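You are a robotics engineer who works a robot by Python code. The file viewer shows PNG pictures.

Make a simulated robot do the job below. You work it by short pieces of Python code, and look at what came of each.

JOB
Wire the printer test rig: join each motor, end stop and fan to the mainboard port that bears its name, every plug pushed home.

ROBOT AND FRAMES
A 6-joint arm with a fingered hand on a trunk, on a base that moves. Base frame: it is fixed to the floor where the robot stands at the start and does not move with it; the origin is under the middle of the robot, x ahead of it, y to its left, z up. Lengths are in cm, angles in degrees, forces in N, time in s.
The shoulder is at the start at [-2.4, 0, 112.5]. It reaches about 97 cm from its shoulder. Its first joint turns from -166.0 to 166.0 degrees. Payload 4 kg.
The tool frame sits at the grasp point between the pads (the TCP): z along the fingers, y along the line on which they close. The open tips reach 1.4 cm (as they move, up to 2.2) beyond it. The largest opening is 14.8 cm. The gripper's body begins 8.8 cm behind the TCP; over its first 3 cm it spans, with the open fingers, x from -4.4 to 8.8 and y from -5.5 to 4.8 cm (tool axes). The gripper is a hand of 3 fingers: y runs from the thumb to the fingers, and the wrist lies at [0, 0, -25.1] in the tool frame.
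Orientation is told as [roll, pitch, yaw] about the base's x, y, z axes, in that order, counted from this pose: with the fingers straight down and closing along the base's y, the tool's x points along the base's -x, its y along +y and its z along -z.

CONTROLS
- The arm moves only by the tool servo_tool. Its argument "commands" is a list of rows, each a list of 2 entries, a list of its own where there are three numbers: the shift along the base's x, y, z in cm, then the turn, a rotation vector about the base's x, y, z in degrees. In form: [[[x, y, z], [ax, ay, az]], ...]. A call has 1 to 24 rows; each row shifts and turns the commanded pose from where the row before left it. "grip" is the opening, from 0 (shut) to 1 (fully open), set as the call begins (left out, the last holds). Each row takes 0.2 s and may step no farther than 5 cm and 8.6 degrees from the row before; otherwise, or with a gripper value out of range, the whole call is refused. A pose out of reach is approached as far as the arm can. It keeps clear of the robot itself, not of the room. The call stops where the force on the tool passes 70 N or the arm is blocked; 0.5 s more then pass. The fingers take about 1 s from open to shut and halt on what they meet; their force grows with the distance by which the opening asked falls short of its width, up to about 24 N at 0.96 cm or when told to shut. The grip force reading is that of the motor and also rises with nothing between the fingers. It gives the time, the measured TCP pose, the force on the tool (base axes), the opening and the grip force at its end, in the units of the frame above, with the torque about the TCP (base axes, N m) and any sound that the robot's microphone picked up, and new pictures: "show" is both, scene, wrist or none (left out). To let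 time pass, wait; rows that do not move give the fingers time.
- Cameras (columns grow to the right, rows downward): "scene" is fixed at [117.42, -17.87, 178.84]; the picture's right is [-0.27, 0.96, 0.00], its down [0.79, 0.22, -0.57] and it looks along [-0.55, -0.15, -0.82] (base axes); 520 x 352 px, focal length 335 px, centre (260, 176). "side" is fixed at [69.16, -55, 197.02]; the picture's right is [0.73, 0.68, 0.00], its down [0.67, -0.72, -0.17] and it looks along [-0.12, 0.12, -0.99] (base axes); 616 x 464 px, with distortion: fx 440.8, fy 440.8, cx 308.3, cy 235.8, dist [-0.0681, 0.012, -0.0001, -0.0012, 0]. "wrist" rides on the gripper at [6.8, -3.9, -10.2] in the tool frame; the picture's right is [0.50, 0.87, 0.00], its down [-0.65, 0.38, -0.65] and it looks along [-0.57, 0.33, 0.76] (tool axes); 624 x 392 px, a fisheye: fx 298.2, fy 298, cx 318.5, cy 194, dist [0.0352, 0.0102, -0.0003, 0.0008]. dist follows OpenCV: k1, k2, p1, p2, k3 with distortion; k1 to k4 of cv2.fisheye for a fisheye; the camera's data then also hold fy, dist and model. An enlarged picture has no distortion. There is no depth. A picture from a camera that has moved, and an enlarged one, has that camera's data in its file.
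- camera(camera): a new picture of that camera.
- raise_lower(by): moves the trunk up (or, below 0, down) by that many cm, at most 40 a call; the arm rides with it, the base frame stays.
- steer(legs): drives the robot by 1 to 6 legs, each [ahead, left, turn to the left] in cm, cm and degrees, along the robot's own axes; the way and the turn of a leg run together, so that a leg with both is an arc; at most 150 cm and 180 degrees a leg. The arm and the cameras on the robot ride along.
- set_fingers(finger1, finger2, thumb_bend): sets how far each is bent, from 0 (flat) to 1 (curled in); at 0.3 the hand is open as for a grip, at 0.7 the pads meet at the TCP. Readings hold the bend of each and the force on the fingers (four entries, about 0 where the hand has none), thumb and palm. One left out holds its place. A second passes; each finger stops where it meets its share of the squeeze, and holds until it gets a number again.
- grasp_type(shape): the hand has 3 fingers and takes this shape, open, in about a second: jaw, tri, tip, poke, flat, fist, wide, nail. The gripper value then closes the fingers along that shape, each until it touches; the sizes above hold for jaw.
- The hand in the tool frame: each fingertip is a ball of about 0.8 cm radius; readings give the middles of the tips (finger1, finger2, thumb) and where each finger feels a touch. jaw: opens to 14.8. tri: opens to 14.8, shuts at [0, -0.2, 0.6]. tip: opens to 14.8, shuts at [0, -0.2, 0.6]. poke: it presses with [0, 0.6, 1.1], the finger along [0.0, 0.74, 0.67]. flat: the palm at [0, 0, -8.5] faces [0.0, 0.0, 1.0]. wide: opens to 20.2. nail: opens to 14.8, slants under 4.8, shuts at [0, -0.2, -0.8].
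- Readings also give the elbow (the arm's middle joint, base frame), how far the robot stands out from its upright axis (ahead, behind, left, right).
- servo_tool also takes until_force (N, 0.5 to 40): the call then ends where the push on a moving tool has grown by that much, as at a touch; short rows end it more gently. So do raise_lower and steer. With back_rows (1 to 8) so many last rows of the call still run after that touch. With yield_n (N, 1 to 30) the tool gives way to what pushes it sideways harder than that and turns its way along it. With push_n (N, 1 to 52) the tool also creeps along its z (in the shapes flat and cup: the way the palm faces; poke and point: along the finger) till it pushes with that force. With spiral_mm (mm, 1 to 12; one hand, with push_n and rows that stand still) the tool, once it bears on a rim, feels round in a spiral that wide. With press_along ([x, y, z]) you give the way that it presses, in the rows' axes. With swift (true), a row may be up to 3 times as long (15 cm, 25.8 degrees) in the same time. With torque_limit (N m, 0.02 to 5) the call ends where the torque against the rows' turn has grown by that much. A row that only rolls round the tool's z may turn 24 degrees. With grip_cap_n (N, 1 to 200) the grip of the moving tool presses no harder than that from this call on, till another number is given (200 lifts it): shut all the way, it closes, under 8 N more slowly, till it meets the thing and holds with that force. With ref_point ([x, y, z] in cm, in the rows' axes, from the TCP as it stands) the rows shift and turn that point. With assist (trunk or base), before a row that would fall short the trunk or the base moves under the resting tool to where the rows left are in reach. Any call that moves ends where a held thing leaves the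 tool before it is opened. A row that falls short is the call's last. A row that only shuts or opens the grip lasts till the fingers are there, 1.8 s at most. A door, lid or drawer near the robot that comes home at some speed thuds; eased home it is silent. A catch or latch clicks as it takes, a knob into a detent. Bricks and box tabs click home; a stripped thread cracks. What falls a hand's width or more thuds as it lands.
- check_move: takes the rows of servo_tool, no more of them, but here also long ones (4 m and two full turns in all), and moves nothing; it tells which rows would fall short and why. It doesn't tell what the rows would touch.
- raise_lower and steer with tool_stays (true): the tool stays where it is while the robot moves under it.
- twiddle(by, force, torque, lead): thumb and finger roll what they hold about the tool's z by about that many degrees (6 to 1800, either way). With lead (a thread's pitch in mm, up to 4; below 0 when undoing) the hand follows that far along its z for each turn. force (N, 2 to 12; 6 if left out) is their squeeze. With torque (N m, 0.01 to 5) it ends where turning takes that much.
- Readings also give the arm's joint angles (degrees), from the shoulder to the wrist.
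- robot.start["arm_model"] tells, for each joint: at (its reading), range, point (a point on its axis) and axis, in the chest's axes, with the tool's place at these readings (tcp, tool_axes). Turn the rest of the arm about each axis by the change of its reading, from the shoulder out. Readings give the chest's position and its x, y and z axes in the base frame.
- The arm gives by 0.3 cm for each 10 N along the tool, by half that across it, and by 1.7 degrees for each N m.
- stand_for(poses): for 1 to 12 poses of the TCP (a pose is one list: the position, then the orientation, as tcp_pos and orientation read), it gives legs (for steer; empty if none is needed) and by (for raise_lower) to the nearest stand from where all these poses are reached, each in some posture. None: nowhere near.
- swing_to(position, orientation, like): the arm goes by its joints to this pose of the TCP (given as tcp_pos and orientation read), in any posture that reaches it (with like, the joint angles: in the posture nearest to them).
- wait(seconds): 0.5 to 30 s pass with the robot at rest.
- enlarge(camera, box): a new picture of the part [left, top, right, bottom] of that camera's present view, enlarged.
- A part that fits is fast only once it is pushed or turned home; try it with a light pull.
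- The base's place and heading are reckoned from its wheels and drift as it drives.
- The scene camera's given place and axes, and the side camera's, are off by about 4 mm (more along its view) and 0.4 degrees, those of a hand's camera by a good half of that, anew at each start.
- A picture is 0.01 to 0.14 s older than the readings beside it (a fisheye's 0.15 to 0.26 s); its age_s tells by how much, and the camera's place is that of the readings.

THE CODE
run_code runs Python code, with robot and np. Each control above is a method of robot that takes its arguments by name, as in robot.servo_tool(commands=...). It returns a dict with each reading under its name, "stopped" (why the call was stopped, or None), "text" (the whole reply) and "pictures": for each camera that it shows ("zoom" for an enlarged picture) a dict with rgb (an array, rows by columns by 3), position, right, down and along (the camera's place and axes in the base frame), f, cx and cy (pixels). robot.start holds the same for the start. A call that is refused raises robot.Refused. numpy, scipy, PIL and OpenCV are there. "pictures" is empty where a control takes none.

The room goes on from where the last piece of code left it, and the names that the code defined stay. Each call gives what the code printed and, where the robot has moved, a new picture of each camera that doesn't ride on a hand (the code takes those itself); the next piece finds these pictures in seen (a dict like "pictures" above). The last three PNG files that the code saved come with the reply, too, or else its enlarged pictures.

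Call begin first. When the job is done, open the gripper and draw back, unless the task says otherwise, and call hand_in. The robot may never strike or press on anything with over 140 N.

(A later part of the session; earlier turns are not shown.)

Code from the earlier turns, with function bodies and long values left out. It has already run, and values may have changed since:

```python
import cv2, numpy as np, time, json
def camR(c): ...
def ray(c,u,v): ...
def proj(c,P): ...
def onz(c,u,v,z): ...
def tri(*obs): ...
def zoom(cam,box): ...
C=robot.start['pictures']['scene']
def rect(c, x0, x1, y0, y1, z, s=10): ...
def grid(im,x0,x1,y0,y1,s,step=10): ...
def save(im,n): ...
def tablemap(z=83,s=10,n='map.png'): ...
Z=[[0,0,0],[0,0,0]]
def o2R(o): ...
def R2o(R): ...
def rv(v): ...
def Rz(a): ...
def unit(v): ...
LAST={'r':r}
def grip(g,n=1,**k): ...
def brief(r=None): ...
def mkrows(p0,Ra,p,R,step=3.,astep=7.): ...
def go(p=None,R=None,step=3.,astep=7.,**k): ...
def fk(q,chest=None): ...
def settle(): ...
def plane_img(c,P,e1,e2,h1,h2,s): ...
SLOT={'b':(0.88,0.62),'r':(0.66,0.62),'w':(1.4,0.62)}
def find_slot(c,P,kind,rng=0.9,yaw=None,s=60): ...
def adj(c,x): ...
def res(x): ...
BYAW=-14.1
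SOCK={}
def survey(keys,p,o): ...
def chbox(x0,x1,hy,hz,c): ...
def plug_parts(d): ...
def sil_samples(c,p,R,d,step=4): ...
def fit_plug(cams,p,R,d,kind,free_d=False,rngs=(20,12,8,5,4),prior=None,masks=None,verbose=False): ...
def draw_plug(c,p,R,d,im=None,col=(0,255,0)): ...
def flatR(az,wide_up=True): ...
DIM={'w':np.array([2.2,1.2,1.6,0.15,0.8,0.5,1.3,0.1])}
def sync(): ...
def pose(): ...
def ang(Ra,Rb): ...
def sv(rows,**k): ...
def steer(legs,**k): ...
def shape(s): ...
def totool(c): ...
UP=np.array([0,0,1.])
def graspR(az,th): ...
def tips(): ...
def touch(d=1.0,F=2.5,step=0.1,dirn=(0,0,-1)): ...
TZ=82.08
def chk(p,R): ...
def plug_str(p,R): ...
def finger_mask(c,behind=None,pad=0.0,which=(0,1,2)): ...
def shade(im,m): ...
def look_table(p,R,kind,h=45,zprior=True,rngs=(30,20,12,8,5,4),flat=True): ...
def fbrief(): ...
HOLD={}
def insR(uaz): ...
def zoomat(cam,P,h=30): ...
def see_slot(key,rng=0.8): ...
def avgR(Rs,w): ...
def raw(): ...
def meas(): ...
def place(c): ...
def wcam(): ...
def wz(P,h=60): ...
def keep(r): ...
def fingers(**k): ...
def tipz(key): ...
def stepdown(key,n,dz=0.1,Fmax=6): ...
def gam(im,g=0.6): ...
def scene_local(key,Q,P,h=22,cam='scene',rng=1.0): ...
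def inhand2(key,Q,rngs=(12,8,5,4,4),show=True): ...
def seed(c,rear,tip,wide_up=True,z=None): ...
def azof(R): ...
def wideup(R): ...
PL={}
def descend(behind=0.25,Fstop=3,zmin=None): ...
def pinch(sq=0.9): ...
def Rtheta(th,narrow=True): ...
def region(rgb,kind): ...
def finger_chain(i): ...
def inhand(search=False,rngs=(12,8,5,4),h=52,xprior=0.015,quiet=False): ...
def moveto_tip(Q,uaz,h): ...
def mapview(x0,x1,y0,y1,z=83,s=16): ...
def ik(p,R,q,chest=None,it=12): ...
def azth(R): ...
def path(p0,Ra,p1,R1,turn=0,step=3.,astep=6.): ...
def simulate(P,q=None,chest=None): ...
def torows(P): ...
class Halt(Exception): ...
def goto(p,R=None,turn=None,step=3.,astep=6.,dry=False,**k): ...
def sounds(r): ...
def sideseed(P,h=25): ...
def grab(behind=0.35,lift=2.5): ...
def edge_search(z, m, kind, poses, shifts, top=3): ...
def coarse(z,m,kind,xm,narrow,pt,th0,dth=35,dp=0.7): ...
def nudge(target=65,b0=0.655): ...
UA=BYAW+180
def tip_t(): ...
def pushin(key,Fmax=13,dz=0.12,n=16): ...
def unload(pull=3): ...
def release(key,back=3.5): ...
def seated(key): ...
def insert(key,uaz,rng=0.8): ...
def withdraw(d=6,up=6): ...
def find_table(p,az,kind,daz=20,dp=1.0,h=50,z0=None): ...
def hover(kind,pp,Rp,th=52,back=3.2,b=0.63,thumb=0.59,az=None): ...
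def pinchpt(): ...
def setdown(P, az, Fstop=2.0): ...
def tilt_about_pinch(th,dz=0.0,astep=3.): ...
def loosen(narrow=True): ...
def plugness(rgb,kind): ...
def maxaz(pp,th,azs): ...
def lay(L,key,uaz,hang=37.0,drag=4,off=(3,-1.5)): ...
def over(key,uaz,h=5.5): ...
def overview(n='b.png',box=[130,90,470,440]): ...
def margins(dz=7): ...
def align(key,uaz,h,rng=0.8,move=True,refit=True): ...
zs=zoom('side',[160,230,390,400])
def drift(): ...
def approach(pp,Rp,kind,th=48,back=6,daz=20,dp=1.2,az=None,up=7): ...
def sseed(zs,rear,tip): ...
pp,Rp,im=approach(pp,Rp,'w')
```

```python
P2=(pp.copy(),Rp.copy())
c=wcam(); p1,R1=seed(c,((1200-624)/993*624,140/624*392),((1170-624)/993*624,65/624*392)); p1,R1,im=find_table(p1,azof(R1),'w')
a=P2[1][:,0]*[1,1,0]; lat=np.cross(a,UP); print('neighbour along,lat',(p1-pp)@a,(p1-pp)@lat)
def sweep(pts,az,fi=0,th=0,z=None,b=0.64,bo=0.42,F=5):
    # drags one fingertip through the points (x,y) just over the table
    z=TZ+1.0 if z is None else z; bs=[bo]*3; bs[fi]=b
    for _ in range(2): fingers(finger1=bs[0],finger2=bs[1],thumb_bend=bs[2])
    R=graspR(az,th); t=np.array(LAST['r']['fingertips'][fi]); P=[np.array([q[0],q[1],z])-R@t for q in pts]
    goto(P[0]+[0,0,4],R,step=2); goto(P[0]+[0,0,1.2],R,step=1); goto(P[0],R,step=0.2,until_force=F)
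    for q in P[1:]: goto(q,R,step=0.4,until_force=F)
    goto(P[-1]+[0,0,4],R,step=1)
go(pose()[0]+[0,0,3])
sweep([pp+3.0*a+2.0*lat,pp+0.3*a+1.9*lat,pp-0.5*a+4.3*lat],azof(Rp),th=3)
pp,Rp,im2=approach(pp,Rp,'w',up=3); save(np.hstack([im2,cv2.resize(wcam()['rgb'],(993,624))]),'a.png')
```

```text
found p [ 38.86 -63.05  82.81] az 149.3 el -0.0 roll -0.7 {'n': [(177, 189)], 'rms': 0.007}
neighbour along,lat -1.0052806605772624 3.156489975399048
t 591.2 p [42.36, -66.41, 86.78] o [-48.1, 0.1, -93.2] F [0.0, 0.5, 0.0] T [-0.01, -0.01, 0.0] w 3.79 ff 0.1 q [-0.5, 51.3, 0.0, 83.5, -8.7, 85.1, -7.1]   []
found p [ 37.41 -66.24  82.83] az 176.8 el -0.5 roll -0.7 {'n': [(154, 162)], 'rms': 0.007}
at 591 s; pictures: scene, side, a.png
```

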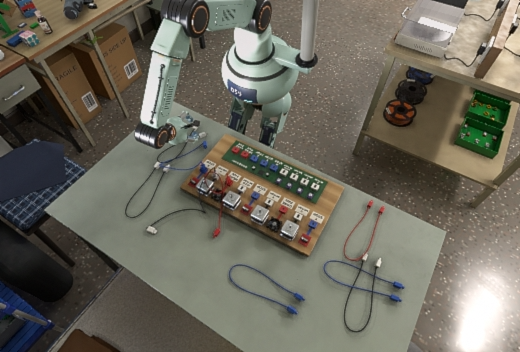

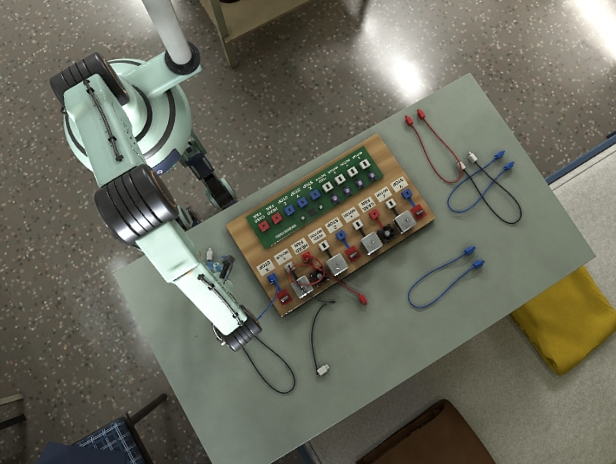

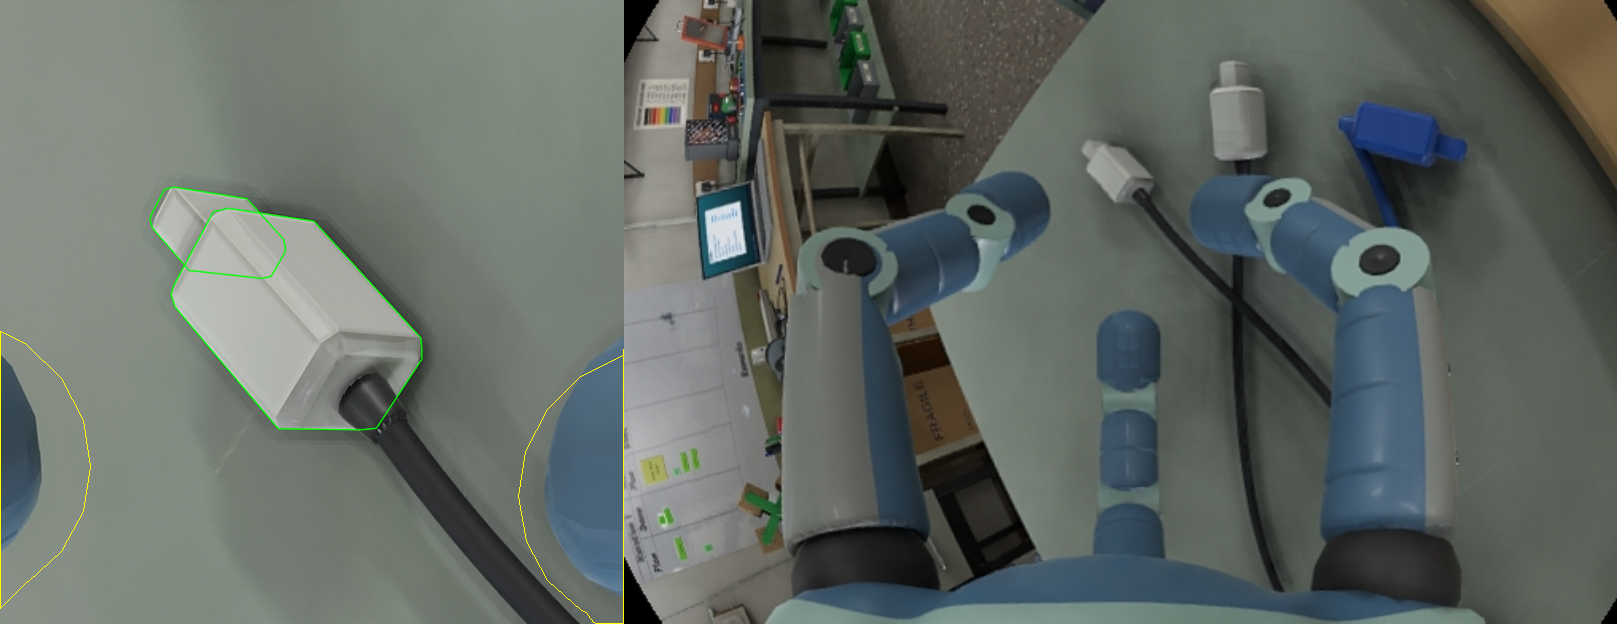

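```python
def pick(kind,pp,Rp,th=48,az=None,b=0.63,target=64,behind=0.35):
    im0=hover(kind,pp,Rp,th=th,az=az,b=b)
    PL['R']=flatR(azof(PL['R']) if az is None else az,wideup(PL['R']))
    im=grab(behind=behind); im3=nudge(target) if target else inhand(); fbrief()
    save(cv2.resize(np.hstack([im0,im,im3]),None,fx=0.7,fy=0.7,interpolation=cv2.INTER_AREA),'a.png')
pick('w',pp,Rp,th=45)
goto([38,-72,95],graspR(UA,10),step=1.2,until_force=5)
goto([42,-80,105],graspR(UA,-20),step=1.2,until_force=5); 
save(zoom('scene',[90,60,250,220])['rgb'],'b.png')
goto([46,-82,114],graspR(UA,-30),step=1.2,until_force=5); 
save(zoom('scene',[90,60,250,220])['rgb'],'c.png')
```

```text
plug p [ 37.36 -66.19  82.8 ] az 177.0 el -0.6 roll -0.5 {'n': [(120, 164)], 'rms': 0.007}
down: tips z [83.43 83.36] F [0.16, 0.26, 0.14] touch None
bend [0.7, 0.69, 0.59] tips [[1.09, -0.03, 0.4], [-1.21, 0.17, 0.36], [-0.05, -2.77, 0.63]] ff [9.5, 9.6, 0.0, 0.0, 0.0, 0.0] touch [[0.53, -0.01, 0.43], [-0.56, 0.02, 0.46], None] F [0.2, 0.5, 0.0]
inhand p [-0.01  0.21  1.08] xm -0.00 theta 39.6 ax -3.6 roll 0.1 pinch along -0.34 up 0.63 {'n': [(89, 165)], 'rms': 0.014}
  thumb 0.655 y -1.71 f 0.0 theta 39.6 [(50, 163)]
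  thumb 0.665 y -1.68 f 0.0 theta 39.5 [(46, 164)]
  thumb 0.675 y -1.30 f 0.5 theta 50.6 [(40, 162)]
  thumb 0.685 y -1.30 f 0.1 theta 52.2 [(40, 161)]
  thumb 0.695 y -0.94 f 3.3 theta 59.6 [(39, 159)]
  thumb 0.705 y -0.86 f 3.5 theta 56.1 [(38, 158)]
  thumb 0.715 y -0.52 f 5.1 theta 50.6 [(32, 161)]
inhand p [-0.04  0.38  1.17] xm -0.03 theta 41.0 ax -3.9 roll -0.1 pinch along -0.22 up 0.67 {'n': [(87, 164)], 'rms': 0.014}
bend [0.69, 0.69, 0.59] tips [[1.04, 0.09, 0.52], [-1.21, 0.12, 0.51], [0.03, -2.59, 0.44]] ff [9.6, 9.6, 0.0, 0.1, 0.1, 0.0] touch [[0.59, 0.19, 0.42], [-0.55, 0.31, 0.53], None] F [-0.3, -0.5, -0.7]
at 625 s; pictures: scene, side, a.png, b.png, c.png
```

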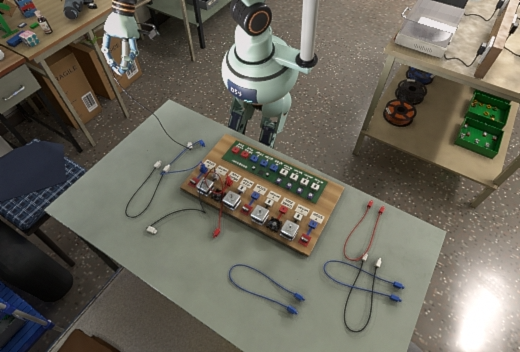

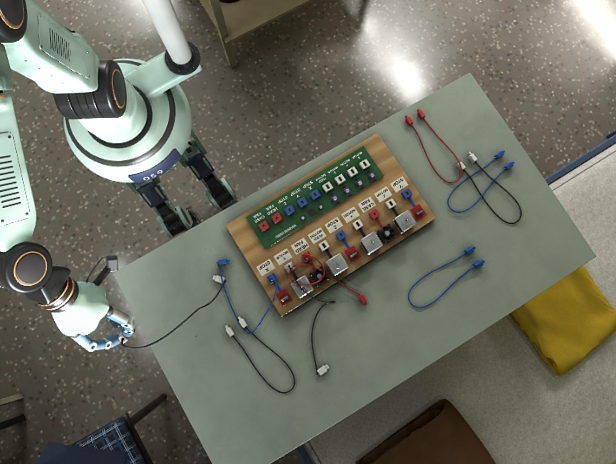

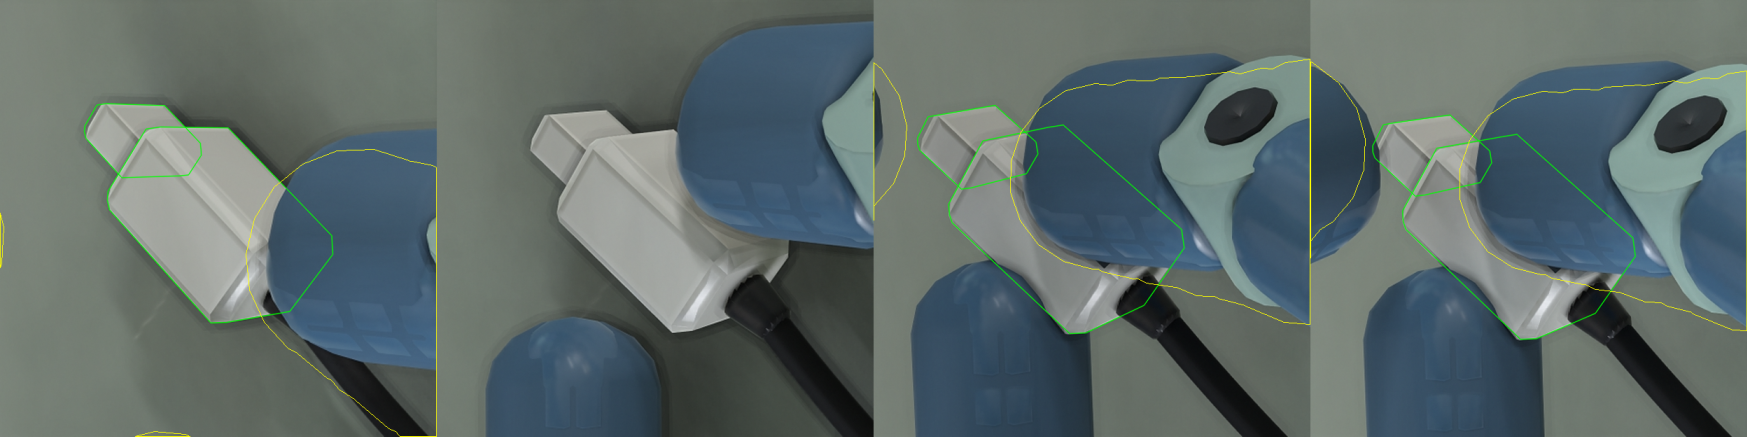

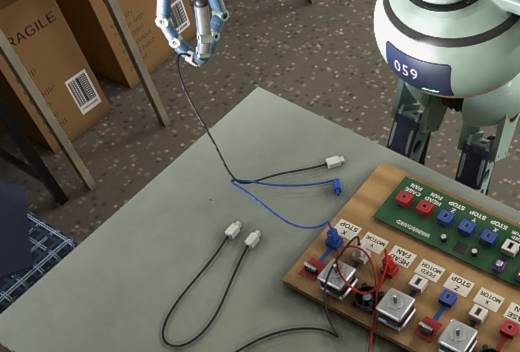

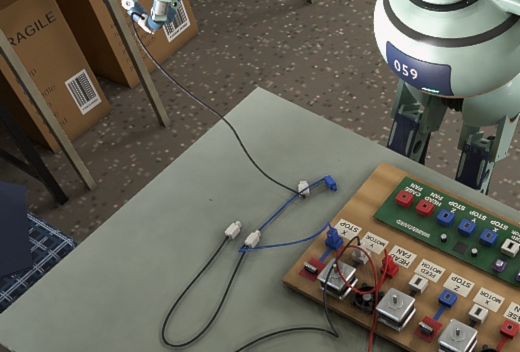

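```python
R=graspR(UA,-35)
goto([48,-80,124],R,step=1.2,until_force=5); keep(robot.wait(seconds=2)); save(zoom('scene',[60,30,260,230])['rgb'],'b.png')
goto([57,-82,123],R,step=1.2); goto([56,-82,118],R,step=1.0); goto([46,-79,106],graspR(UA,-10),step=1.2); goto([37,-75,94],graspR(UA,25),step=1.2)
settle(); inhand(True)
def letgo(P,az):
    narrow=abs(HOLD['R'][0,1])>abs(HOLD['R'][0,2]); hh=0.8 if narrow else 0.6
    R=graspR(az,min(HOLD['theta'],45)); tg=np.array([P[0],P[1],TZ+hh])-R@HOLD['p']
    low=min((tg+R@np.array(t))[2] for t in LAST['r']['fingertips'][:2]); extra=max(0.15,TZ+1.0+0.8*np.sin(np.radians(min(HOLD['theta'],45)))-low)
    goto(tg+[0,0,4],R,step=1.5,astep=5); goto(tg+[0,0,extra],R,step=0.7); settle()
    b=0.615 if narrow else 0.6
    fingers(finger1=b,finger2=b); fingers(finger1=b,finger2=b); print('let go from %.1f cm'%extra,LAST['r']['finger forces'])
    for d in ([0,0,1.0],-R[:,2]*2,-R[:,2]*2): 
        r=go(pose()[0]+d,step=1)
    fingers(finger1=0.59,finger2=0.59,thumb_bend=0.575); settle()
    return np.array([P[0],P[1],TZ+hh])
pp=letgo([37,-75],UA); pp,Rp,im=find_table(pp,UA,'w',daz=45,dp=1.2); save(np.hstack([im,cv2.resize(wcam()['rgb'],(993,624))]),'a.png')
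```

```text
inhand p [-0.01  0.36  1.2 ] xm -0.01 theta 38.2 ax -4.0 roll -0.4 pinch along -0.22 up 0.70 {'n': [(94, 167)], 'rms': 0.015}
let go from 0.1 cm [0.0, 0.0, 0.0, 0.0, 0.0, 0.0]
found p [ 38.18 -75.68  82.82] az 127.1 el 3.5 roll 80.5 {'n': [(139, 182)], 'rms': 0.008}
at 653 s; pictures: scene, side, b.png, a.png
```

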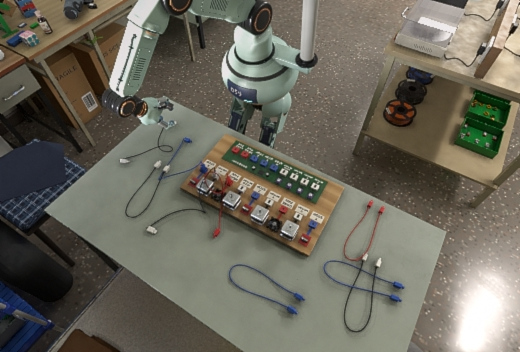

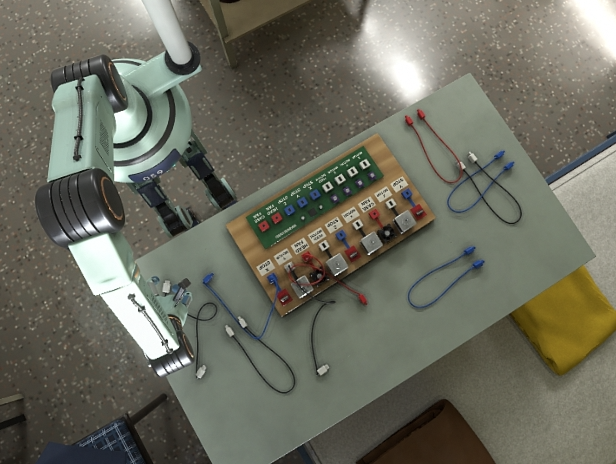

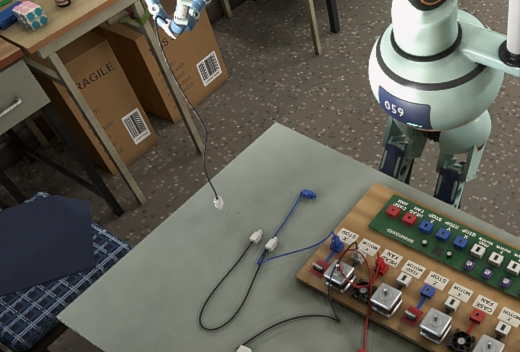

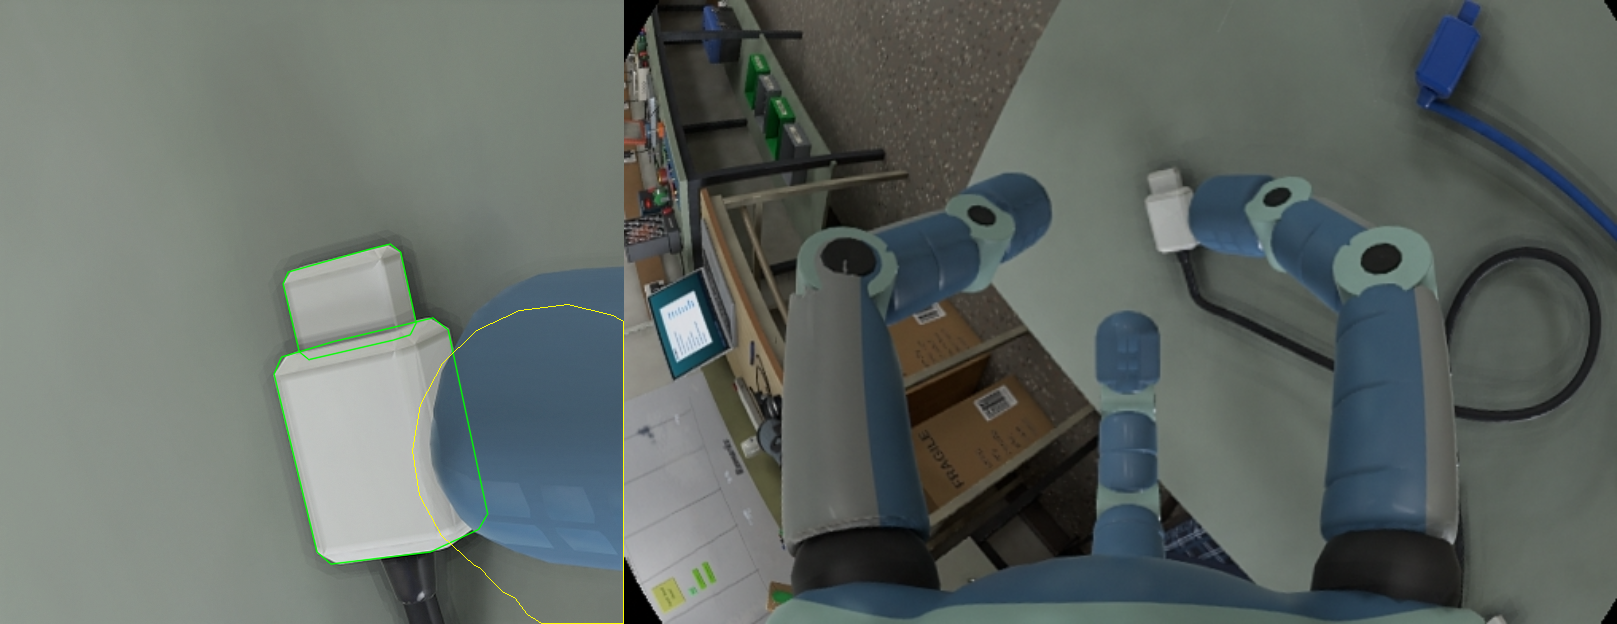

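```python
def descend(behind=0.25,Fstop=3.5):
    pp,Rp,th=PL['p'],PL['R'],PL['th']; az=azof(Rp); R=graspR(az,th); a=Rz(az)[:,0]
    t=np.array(LAST['r']['fingertips']); mid=(t[0]+t[1])/2
    Pn=np.array([mid[0],0.62 if wideup(Rp) else 0.74,0.58]); pin=pp-behind*a; zs=PL.get('zs',TZ)
    pin[2]=zs+0.8
    go(pin+[0,0,1.5]-R@Pn,R,step=1.2,astep=4)
    for k in range(2):
        low=min((pose()[0]+R@t[i])[2] for i in (0,1)); d=low-(zs+0.86)
        n=max(1,int(np.ceil(d/0.15))); r=sv([[[0,0,-d/n],[0,0,0]]]*n,until_force=Fstop); st=r['stopped']; r=settle()
        print('down: tips z',tips()[:2,2],'F',r['mean force'],'touch',r.get('touch'),'stopped' if st else '')
        if tips()[:2,2].min()<zs+1.08: return
        if r['mean force'][2]>2.5: break
    save(wcam()['rgb'],'a.png'); raise Halt('fingers held up')
def pinch(sq=1.0):
    nar=wideup(PL['R']); zs=PL.get('zs',TZ); b0=0.66 if nar else 0.646
    fingers(finger1=b0,finger2=b0)
    low=tips()[:2,2].mean(); d=np.clip(low-(zs+(0.8 if nar else 0.68)),0,0.3)
    r=sv([[[0,0,-d],[0,0,0]],Z,Z]); print('before squeeze',tips()[:2,2],r['mean force'])
    fingers(finger1=0.74,finger2=0.74); p,R=meas(); m0=pinchpt()
    pt=R.T@(PL['p']-p); Rt=Rtheta(PL['th'],nar)
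    fingers(finger1=sq,finger2=sq); m1=pinchpt()
    pt=pt+m1-m0; pt[0]=m1[0]; HOLD.update(kind=PL['kind'],p=pt,R=Rt)
    if min(LAST['r']['finger forces'][:2])<6: fbrief(); raise Halt('weak pinch')
pp,Rp,im=approach(pp,Rp,'w',th=55,up=2)
pick('w',pp,Rp,th=58,target=0)
```

```text
t 657.0 p [41.21, -79.61, 86.14] o [-54.7, 0.0, -142.8] F [0.9, -0.4, 0.1] T [0.0, -0.01, 0.02] w 3.67 ff 0.0 q [25.8, 65.2, 0.0, 58.9, 11.8, 103.6, 6.9]   []
found p [ 38.17 -75.62  82.67] az 125.2 el 6.6 roll -89.3 {'n': [(152, 169)], 'rms': 0.01}
plug p [ 38.14 -75.63  82.78] az 124.1 el 8.0 roll -85.9 {'n': [(130, 167)], 'rms': 0.011}
down: tips z [82.95 83.01] F [0.15, 0.35, -0.08] touch None 
before squeeze [82.96 83.07] [-0.09, -0.43, 0.1]
inhand p [0.01 0.17 0.77] xm 0.01 theta 64.7 ax -0.8 roll -0.8 pinch along -0.26 up 0.08 {'n': [(94, 156)], 'rms': 0.008}
inhand p [0.01 0.17 0.77] xm 0.01 theta 64.7 ax -0.8 roll -0.8 pinch along -0.26 up 0.08 {'n': [(95, 156)], 'rms': 0.008}
bend [0.68, 0.68, 0.59] tips [[1.31, 0.32, 0.52], [-1.29, 0.09, 0.49], [-0.06, -2.81, 0.58]] ff [9.5, 9.5, 0.1, 0.1, 0.1, 0.0] touch [[0.86, 0.2, 0.54], [-0.84, 0.11, 0.45], None] F [-0.2, 0.4, 0.0]
at 668 s; pictures: scene, side, a.png
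```

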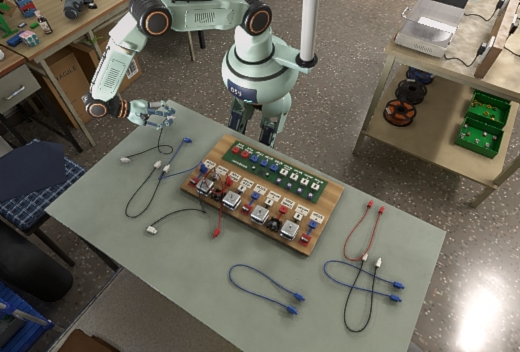

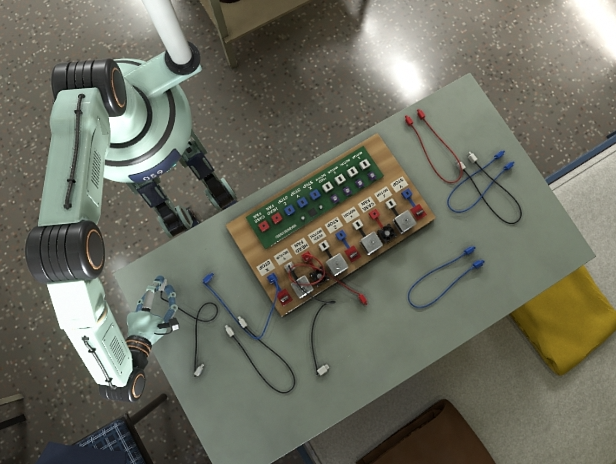

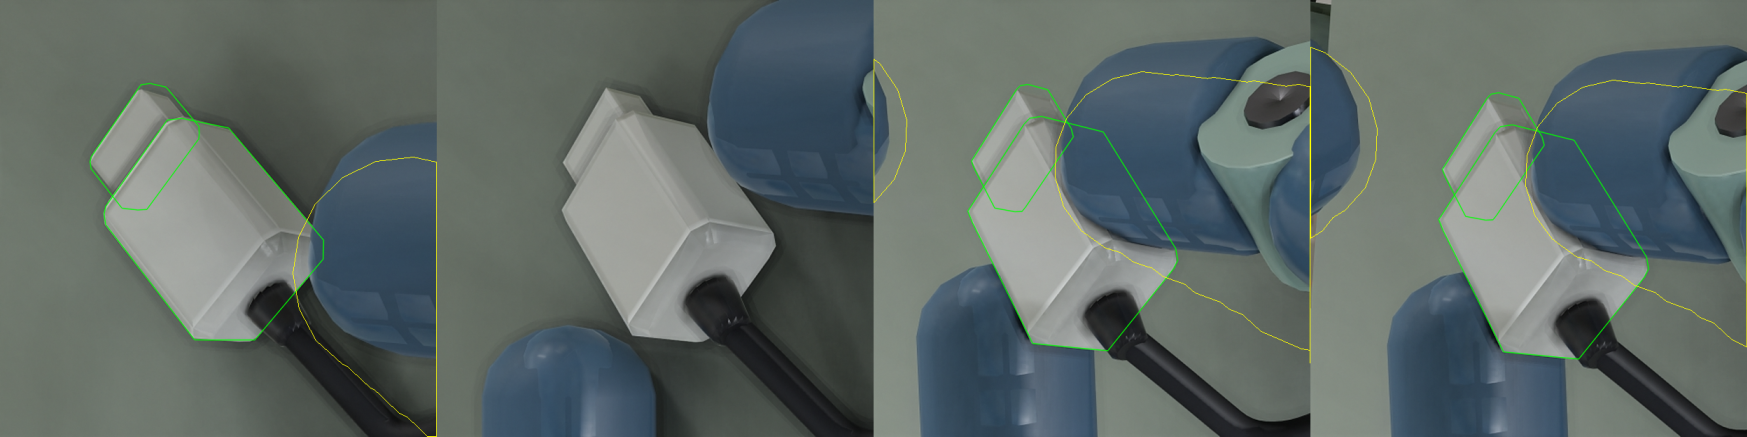

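```python
goto([41,-76,98],graspR(140,15),step=1.5,until_force=5); goto([50,-78,115],graspR(UA,-25),step=1.5,until_force=5); goto([52,-76,128],graspR(UA,-40),step=1.5,until_force=5)
steer([[0,18,0]])
goto([84,-48,127],graspR(UA,-42),step=1.5); keep(robot.wait(seconds=3)); brief()
```

```text
base [11.76, -35.62, -15.3] None
t 697.7 p [83.88, -47.96, 127.17] o [42.3, 0.3, -103.9] F [-0.3, 0.6, 0.4] T [-0.02, -0.03, 0.01] w 1.85 ff 10.1 q [-7.6, 26.9, 0.0, 54.6, -6.0, 48.9, 7.7]   []
at 698 s; pictures: scene, side
```

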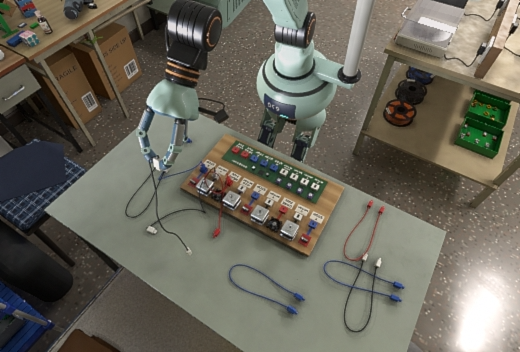

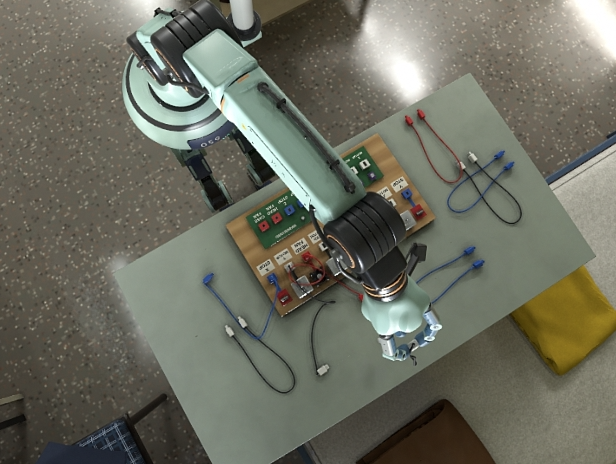

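```python
B=onz(C,188,249,raw()[0][2]-36.3)+drift(); print(B,B-raw()[0])
def lay(L,key,off,hang=36.5,drag=-1,elend=40):
    L=np.array([L[0],L[1],TZ+1.5]); d=SOCK[key]-L; d[2]=0; d=unit(d); o=np.array([off[0],off[1],0])
    R=graspR(UA,-42); goto(L-o+[0,0,hang+6],R,step=1.0); keep(robot.wait(seconds=1.5))
    goto(L-o+[0,0,hang],R,step=1.0)
    for el in np.linspace(80,elend,5):
        s=(90-el)/(90-elend); rad=hang+drag*s
        goto(L-o*(1-s)+rad*(np.cos(np.radians(el))*d+np.sin(np.radians(el))*UP),graspR(UA,-42+12*s),step=1.3,until_force=6)
lay([89,-50],'dFM',(B-raw()[0])[:2]); print(pose()[0])
UT=BYAW+90
over('dFM',UT); margins(); overview(box=[200,170,440,400])
save(align('dFM',UT,4,rng=1.2),'a.png')
```

```text
[ 87.85 -47.46  90.87] [  3.97   0.5  -36.3 ]
[ 63.28 -41.2  106.37]
t 723.5 p [60.94, -39.9, 93.23] o [25.3, 0.8, 166.6] F [0.1, -0.2, -0.3] T [-0.01, 0.0, -0.02] w 1.86 ff 9.8 q [-22.1, 34.1, 0.0, 95.2, -32.5, 56.8, 131.4]   []
descent ends [-21.66  41.61   0.    95.14 -35.76  50.47 136.28] margin 36 jump 1 err 0.000
inhand p [0.01 0.16 0.78] xm 0.01 theta 63.4 ax -0.3 roll 0.0 pinch along -0.26 up 0.09 {'n': [(95, 156)], 'rms': 0.012}
slot [ 60.63 -40.33  85.  ] 0.95 moved [-0.31  0.05] tip-slot n,t,z [0.22 0.05 5.6 ] axis [ 0.01  0.02 -1.  ]
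at 725 s; pictures: scene, side, b.png, a.png
```

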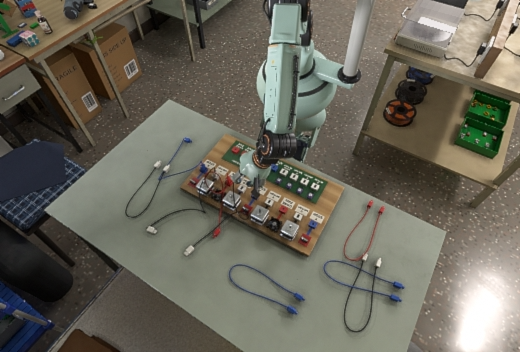

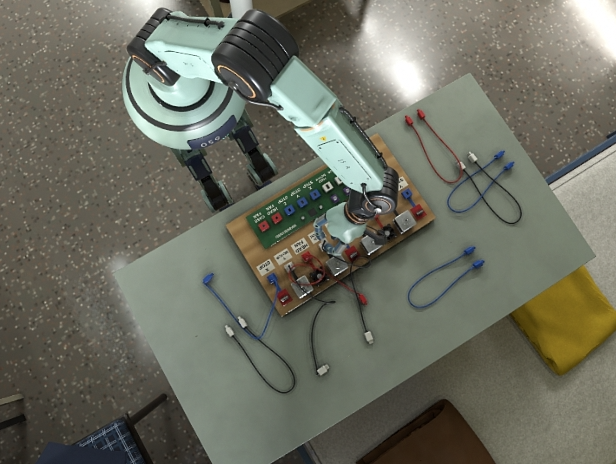

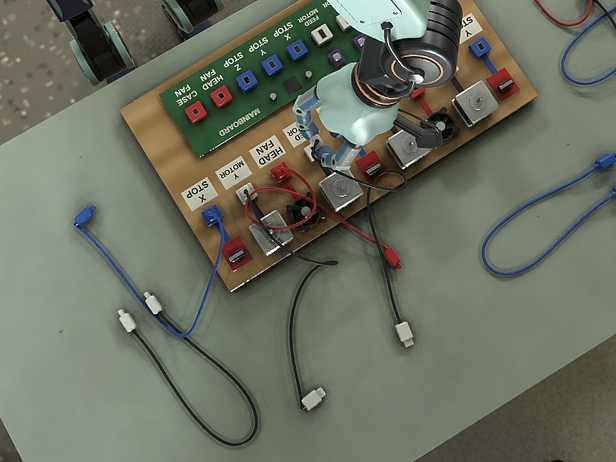

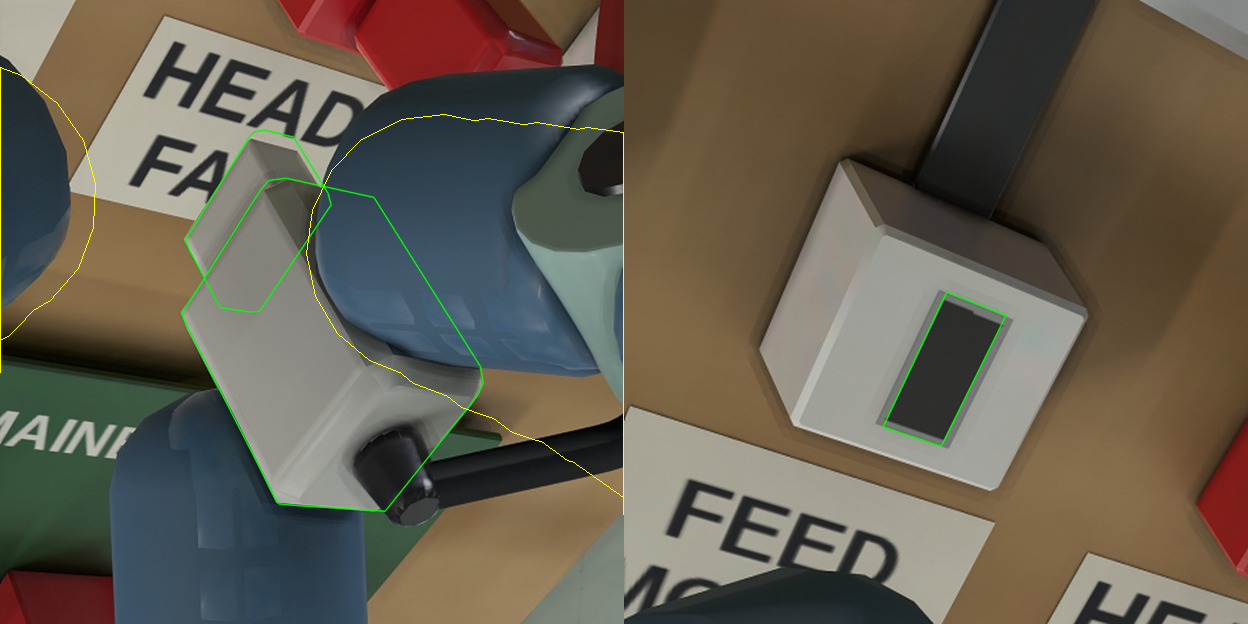

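```python
DIM['w']=np.array([2.2,1.2,1.6,0.15,0.8,0.52,1.22,0.09]); SLOT['w']=(1.3,0.6)
fingers(thumb_bend=0.615)
insert('dFM',UT)
```

```text
inhand p [-0.01  0.17  0.8 ] xm -0.01 theta 61.4 ax 0.4 roll 1.5 pinch along -0.27 up 0.11 {'n': [(94, 158)], 'rms': 0.014}
slot [ 60.68 -40.28  85.  ] 0.98 moved [0.04 0.05] tip-slot n,t,z [0.04 0.02 3.97] axis [ 0.02  0.03 -1.  ]
inhand p [-0.01  0.18  0.8 ] xm -0.01 theta 64.3 ax -1.2 roll -0.8 pinch along -0.28 up 0.11 {'n': [(84, 155)], 'rms': 0.008}
slot [ 60.67 -40.28  85.  ] 0.95 moved [-0.01 -0.  ] tip-slot n,t,z [-0.08 -0.17  2.27] axis [-0.04 -0.04 -1.  ]
0.17:0.1(0.1,-0.3) -0.04:0.7(0.0,-0.3) -0.07:1.2(0.1,0.3) -0.20:2.9(0.4,-0.2) -0.26:4.2(-0.2,-0.1) -0.21:5.5(-0.6,-0.1) -0.34:6.0(0.2,-0.3) -0.37:6.9(-0.1,-0.0) -0.53:8.6(0.4,0.1) -0.76:7.3(0.0,-0.1) -0.81:7.1(0.3,0.3) ['heard: snap'] -0.74:8.4(1.2,-0.4) -0.78:9.9(0.7,-0.3) -0.90:12.1(-0.3,0.2)
pull 8.6 3.3 2.7 0.3 -2.0 -2.8 -5.3
seated dFM
at 749 s; pictures: scene, side, a.png
```

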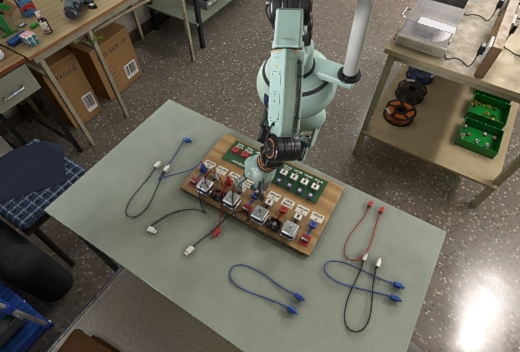

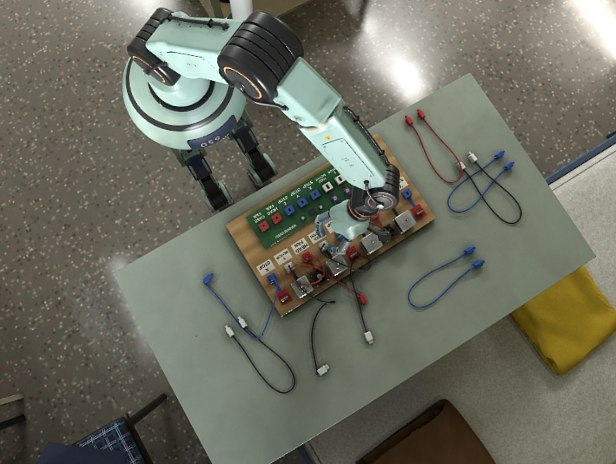

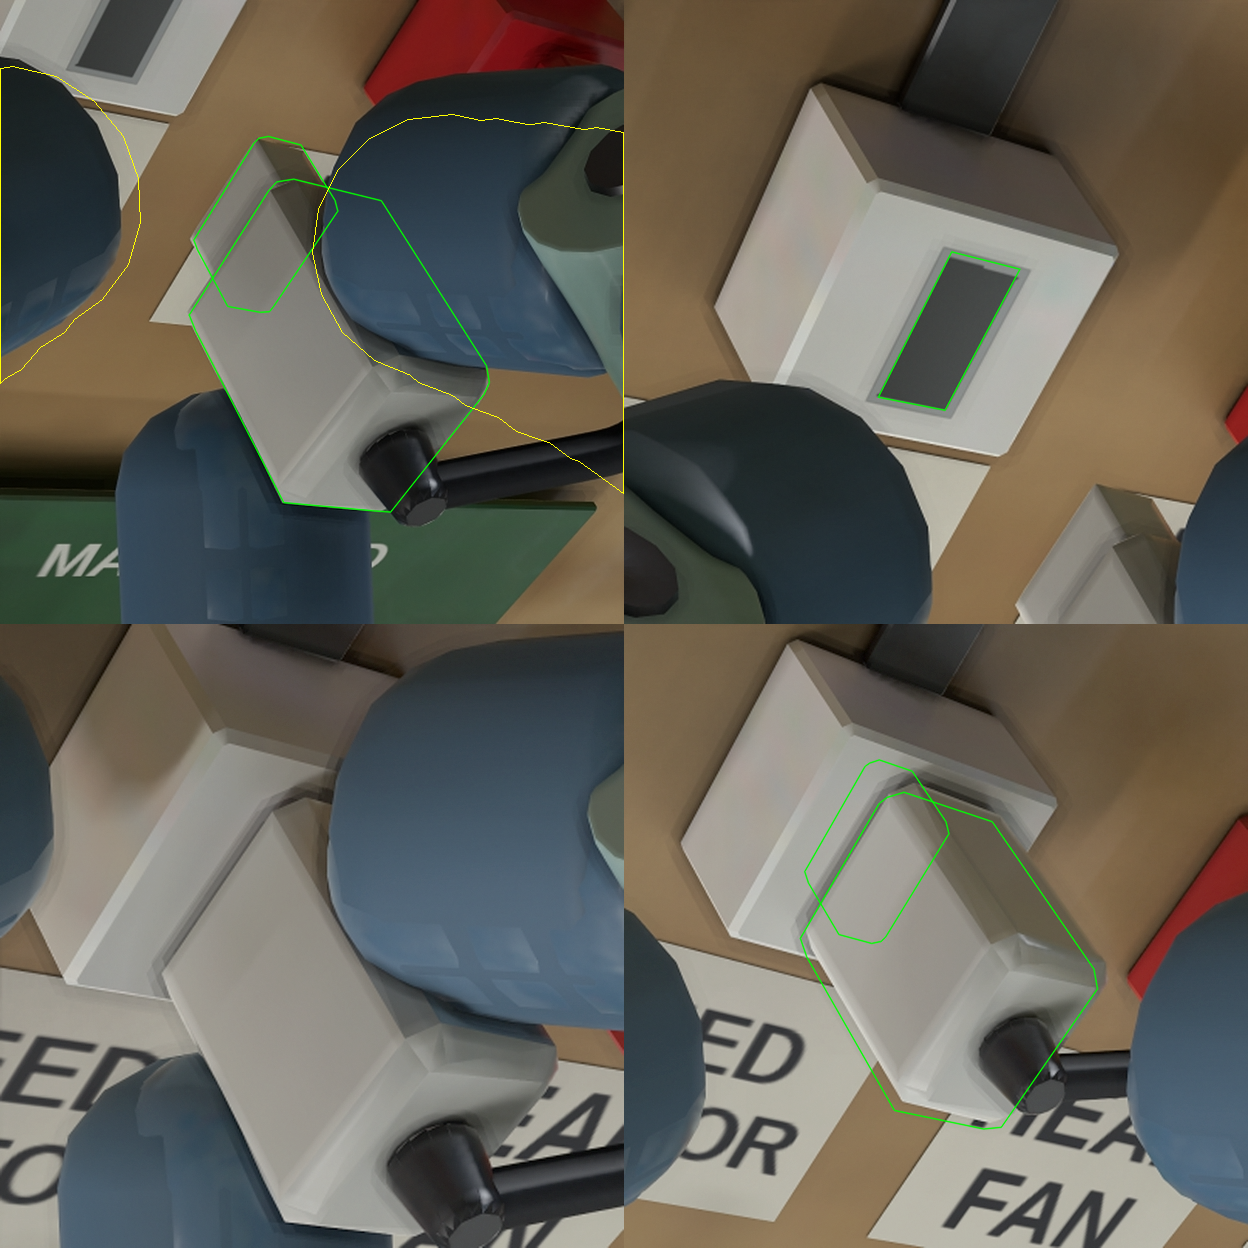

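```python
def withdraw(d=5,up=7):
    R=pose()[1]; goto(pose()[0]-R[:,2]*d,step=1.0,until_force=3); goto(pose()[0]+[0,0,up],step=1.5,until_force=3)
def edge_dist(): x,y,h=LAST['r']['robot x, y, heading']; return 47.6-(x*0.961-y*0.276), x*0.276+y*0.961
def stand(dist,t):
    d0,t0=edge_dist(); h=LAST['r']['robot x, y, heading'][2]; w=np.array([0.961,-0.276])*(d0-dist)+np.array([0.276,0.961])*(t-t0)
    v=Rz(h)[:2,:2].T@w; r=steer([[float(v[0]),float(v[1]),0.]]); print('stand',np.round(edge_dist(),1))
withdraw(); goto([62,-32,106],graspR(90,0)); overview(box=[200,170,500,400])
stand(25,-12)
pp=np.array([89.2,-14.2,TZ+0.8])+drift(); Rp=flatR(80)
pp,Rp,im=approach(pp,Rp,'b',th=45,az=62); save(np.hstack([im,cv2.resize(wcam()['rgb'],(993,624))]),'a.png')
```

```text
base [17.91, -20.51, -15.4] stopped in leg 1: the robot was blocked (the scanner: something stands in the base's way); the commanded pose is now the measured one
stand [ 24.7 -14.8]
t 768.1 p [87.37, -18.12, 87.24] o [-44.9, 0.0, 151.9] F [0.0, 0.5, -0.4] T [0.0, 0.0, -0.01] w 3.8 ff 0.0 q [-2.9, 59.1, 0.0, 62.4, 57.3, 53.3, 68.2]   []
found p [ 89.81 -15.31  82.82] az 73.8 el 0.3 roll 13.4 {'n': [(150, 159)], 'rms': 0.01}
at 768 s; pictures: scene, side, b.png, a.png
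```

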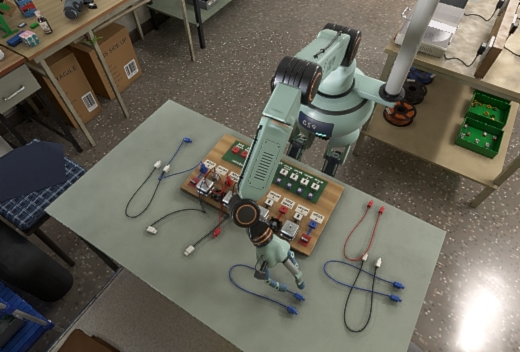

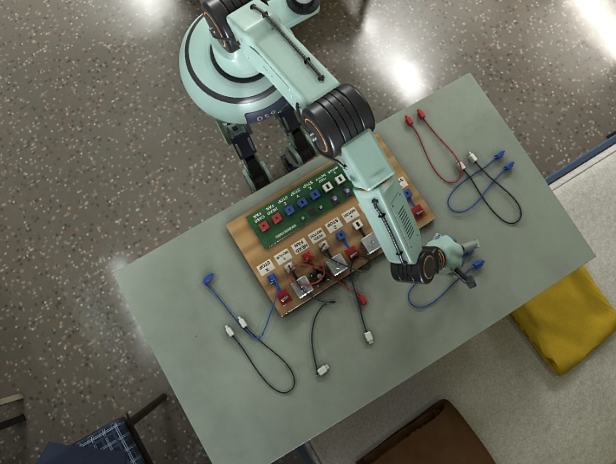

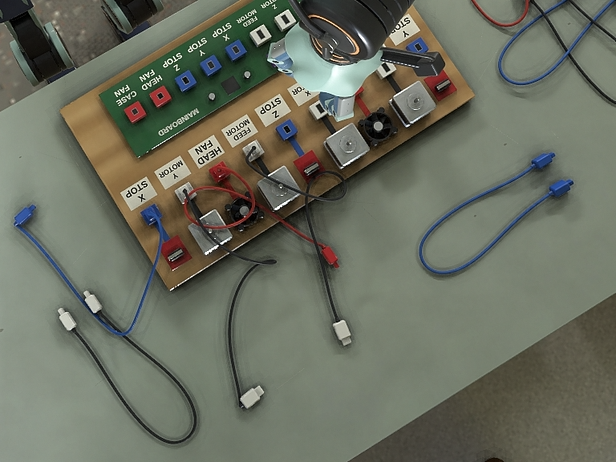

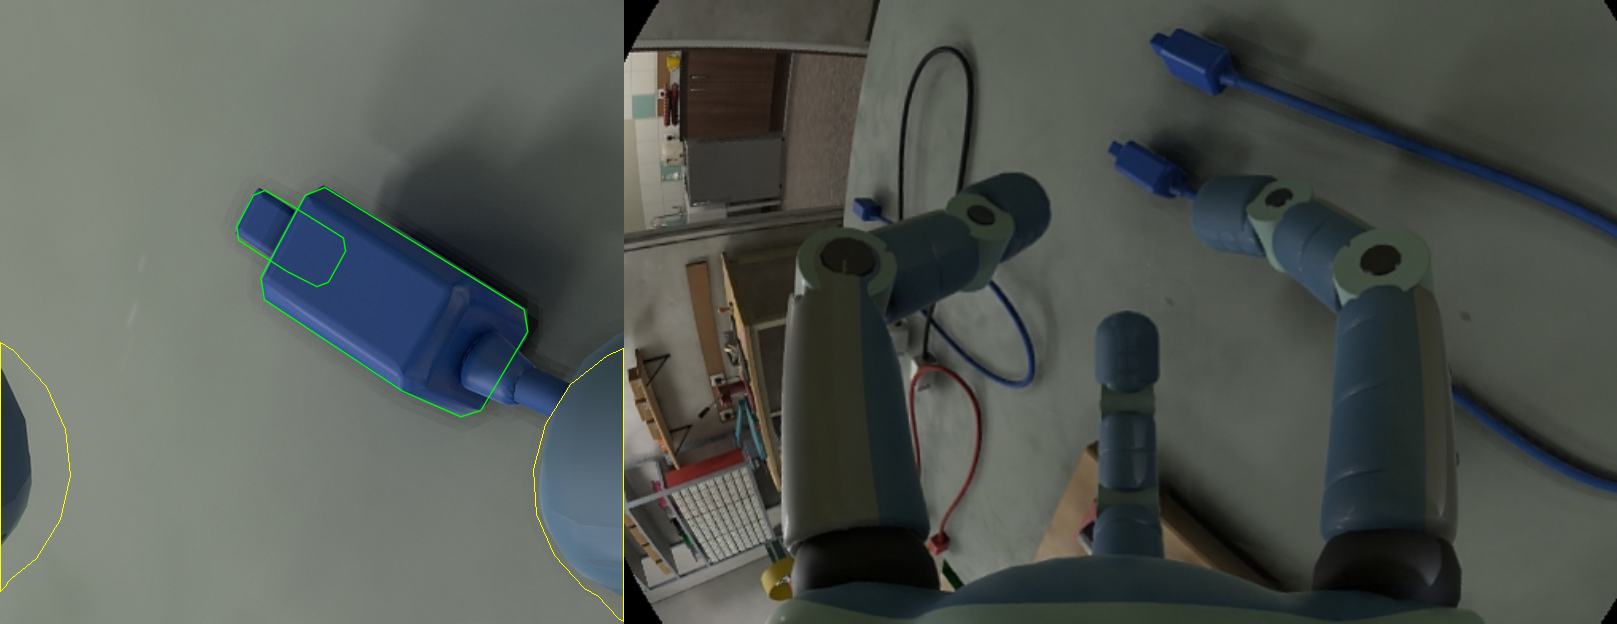

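```python
haz=maxaz(pp,48,range(74,55,-2)); print(haz)
pick('b',pp,Rp,th=48,az=haz-2 if haz<74 else haz,target=62)
```

```text
74
plug p [ 89.76 -15.32  82.76] az 73.2 el 0.7 roll 12.6 {'n': [(109, 157)], 'rms': 0.009}
down: tips z [82.95 82.98] F [0.07, 0.01, -0.02] touch None 
before squeeze [82.97 82.92] [-0.01, 0.04, -0.07]
inhand p [ 0.   -0.08  0.74] xm 0.01 theta 44.0 ax 0.6 roll -1.6 pinch along -0.33 up 0.15 {'n': [(94, 161)], 'rms': 0.012}
  thumb 0.655 y -1.64 f 2.2 theta 50.4 [(58, 158)]
  thumb 0.665 y -1.29 f 2.3 theta 54.0 [(56, 156)]
  thumb 0.675 y -1.52 f 1.3 theta 60.8 [(61, 152)]
  thumb 0.685 y -1.06 f 4.6 theta 62.2 [(54, 151)]
inhand p [0.04 0.12 0.8 ] xm 0.05 theta 55.2 ax 0.6 roll 1.5 pinch along -0.33 up 0.15 {'n': [(97, 156)], 'rms': 0.014}
bend [0.69, 0.7, 0.58] tips [[1.14, 0.22, 0.44], [-1.11, 0.14, 0.45], [0.04, -2.69, 0.52]] ff [9.5, 9.5, 0.0, 0.1, 0.0, 0.0] touch [[0.67, 0.21, 0.41], [-0.51, 0.07, 0.35], None] F [0.2, -1.0, 0.8]
at 784 s; pictures: scene, side, a.png
```

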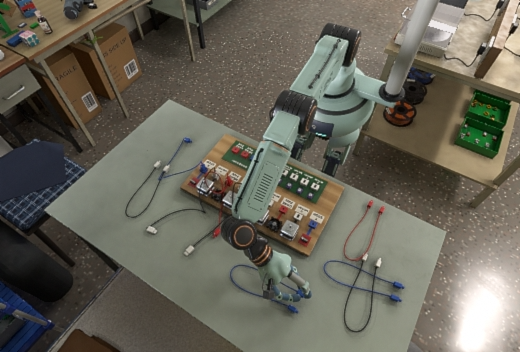

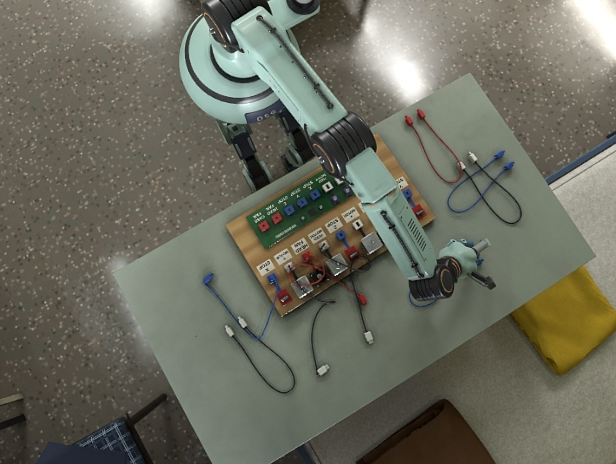

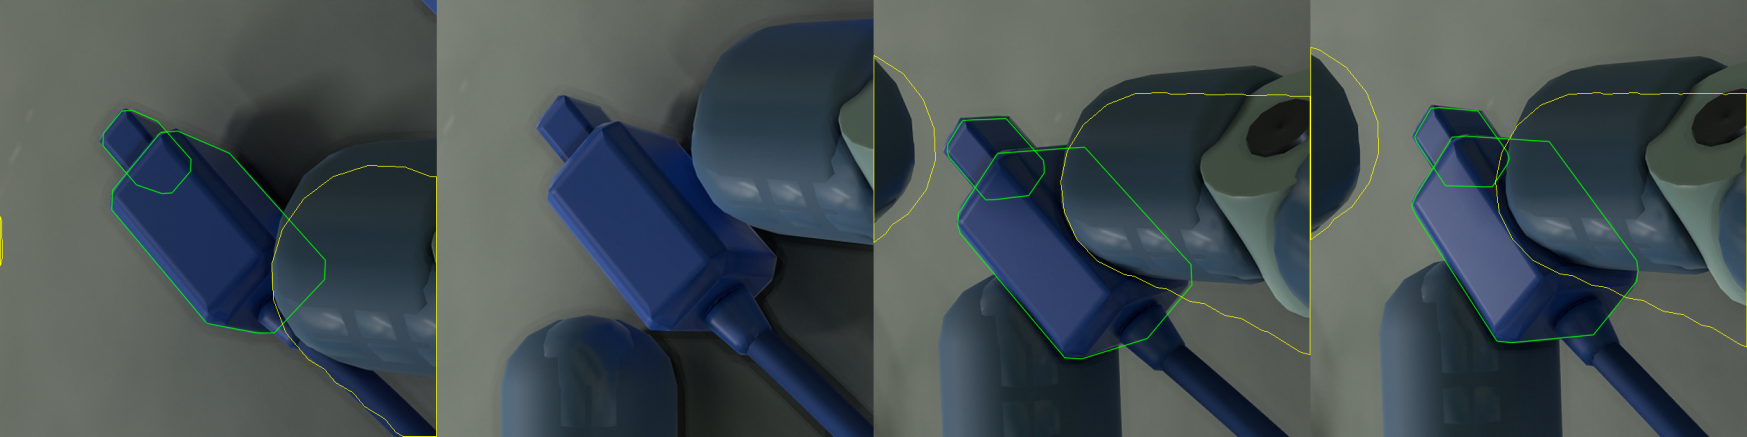

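```python
goto([86,-18,96],graspR(95,5),step=1.5,until_force=5); goto([85,-24,112],graspR(UA,-30),step=1.5,until_force=5); goto([85,-26,127],graspR(UA,-42),step=1.5,until_force=5)
goto([86,-36,126],graspR(UA,-42),step=1.2); keep(robot.wait(seconds=3)); brief()
```

```text
t 808.1 p [85.9, -36.07, 125.9] o [42.1, 0.0, -104.1] F [-0.1, 0.8, -0.3] T [-0.01, -0.01, -0.01] w 1.63 ff 9.6 q [-3.1, 20.2, 0.0, 67.4, -2.1, 42.7, 2.3]   []
at 808 s; pictures: scene, side
```

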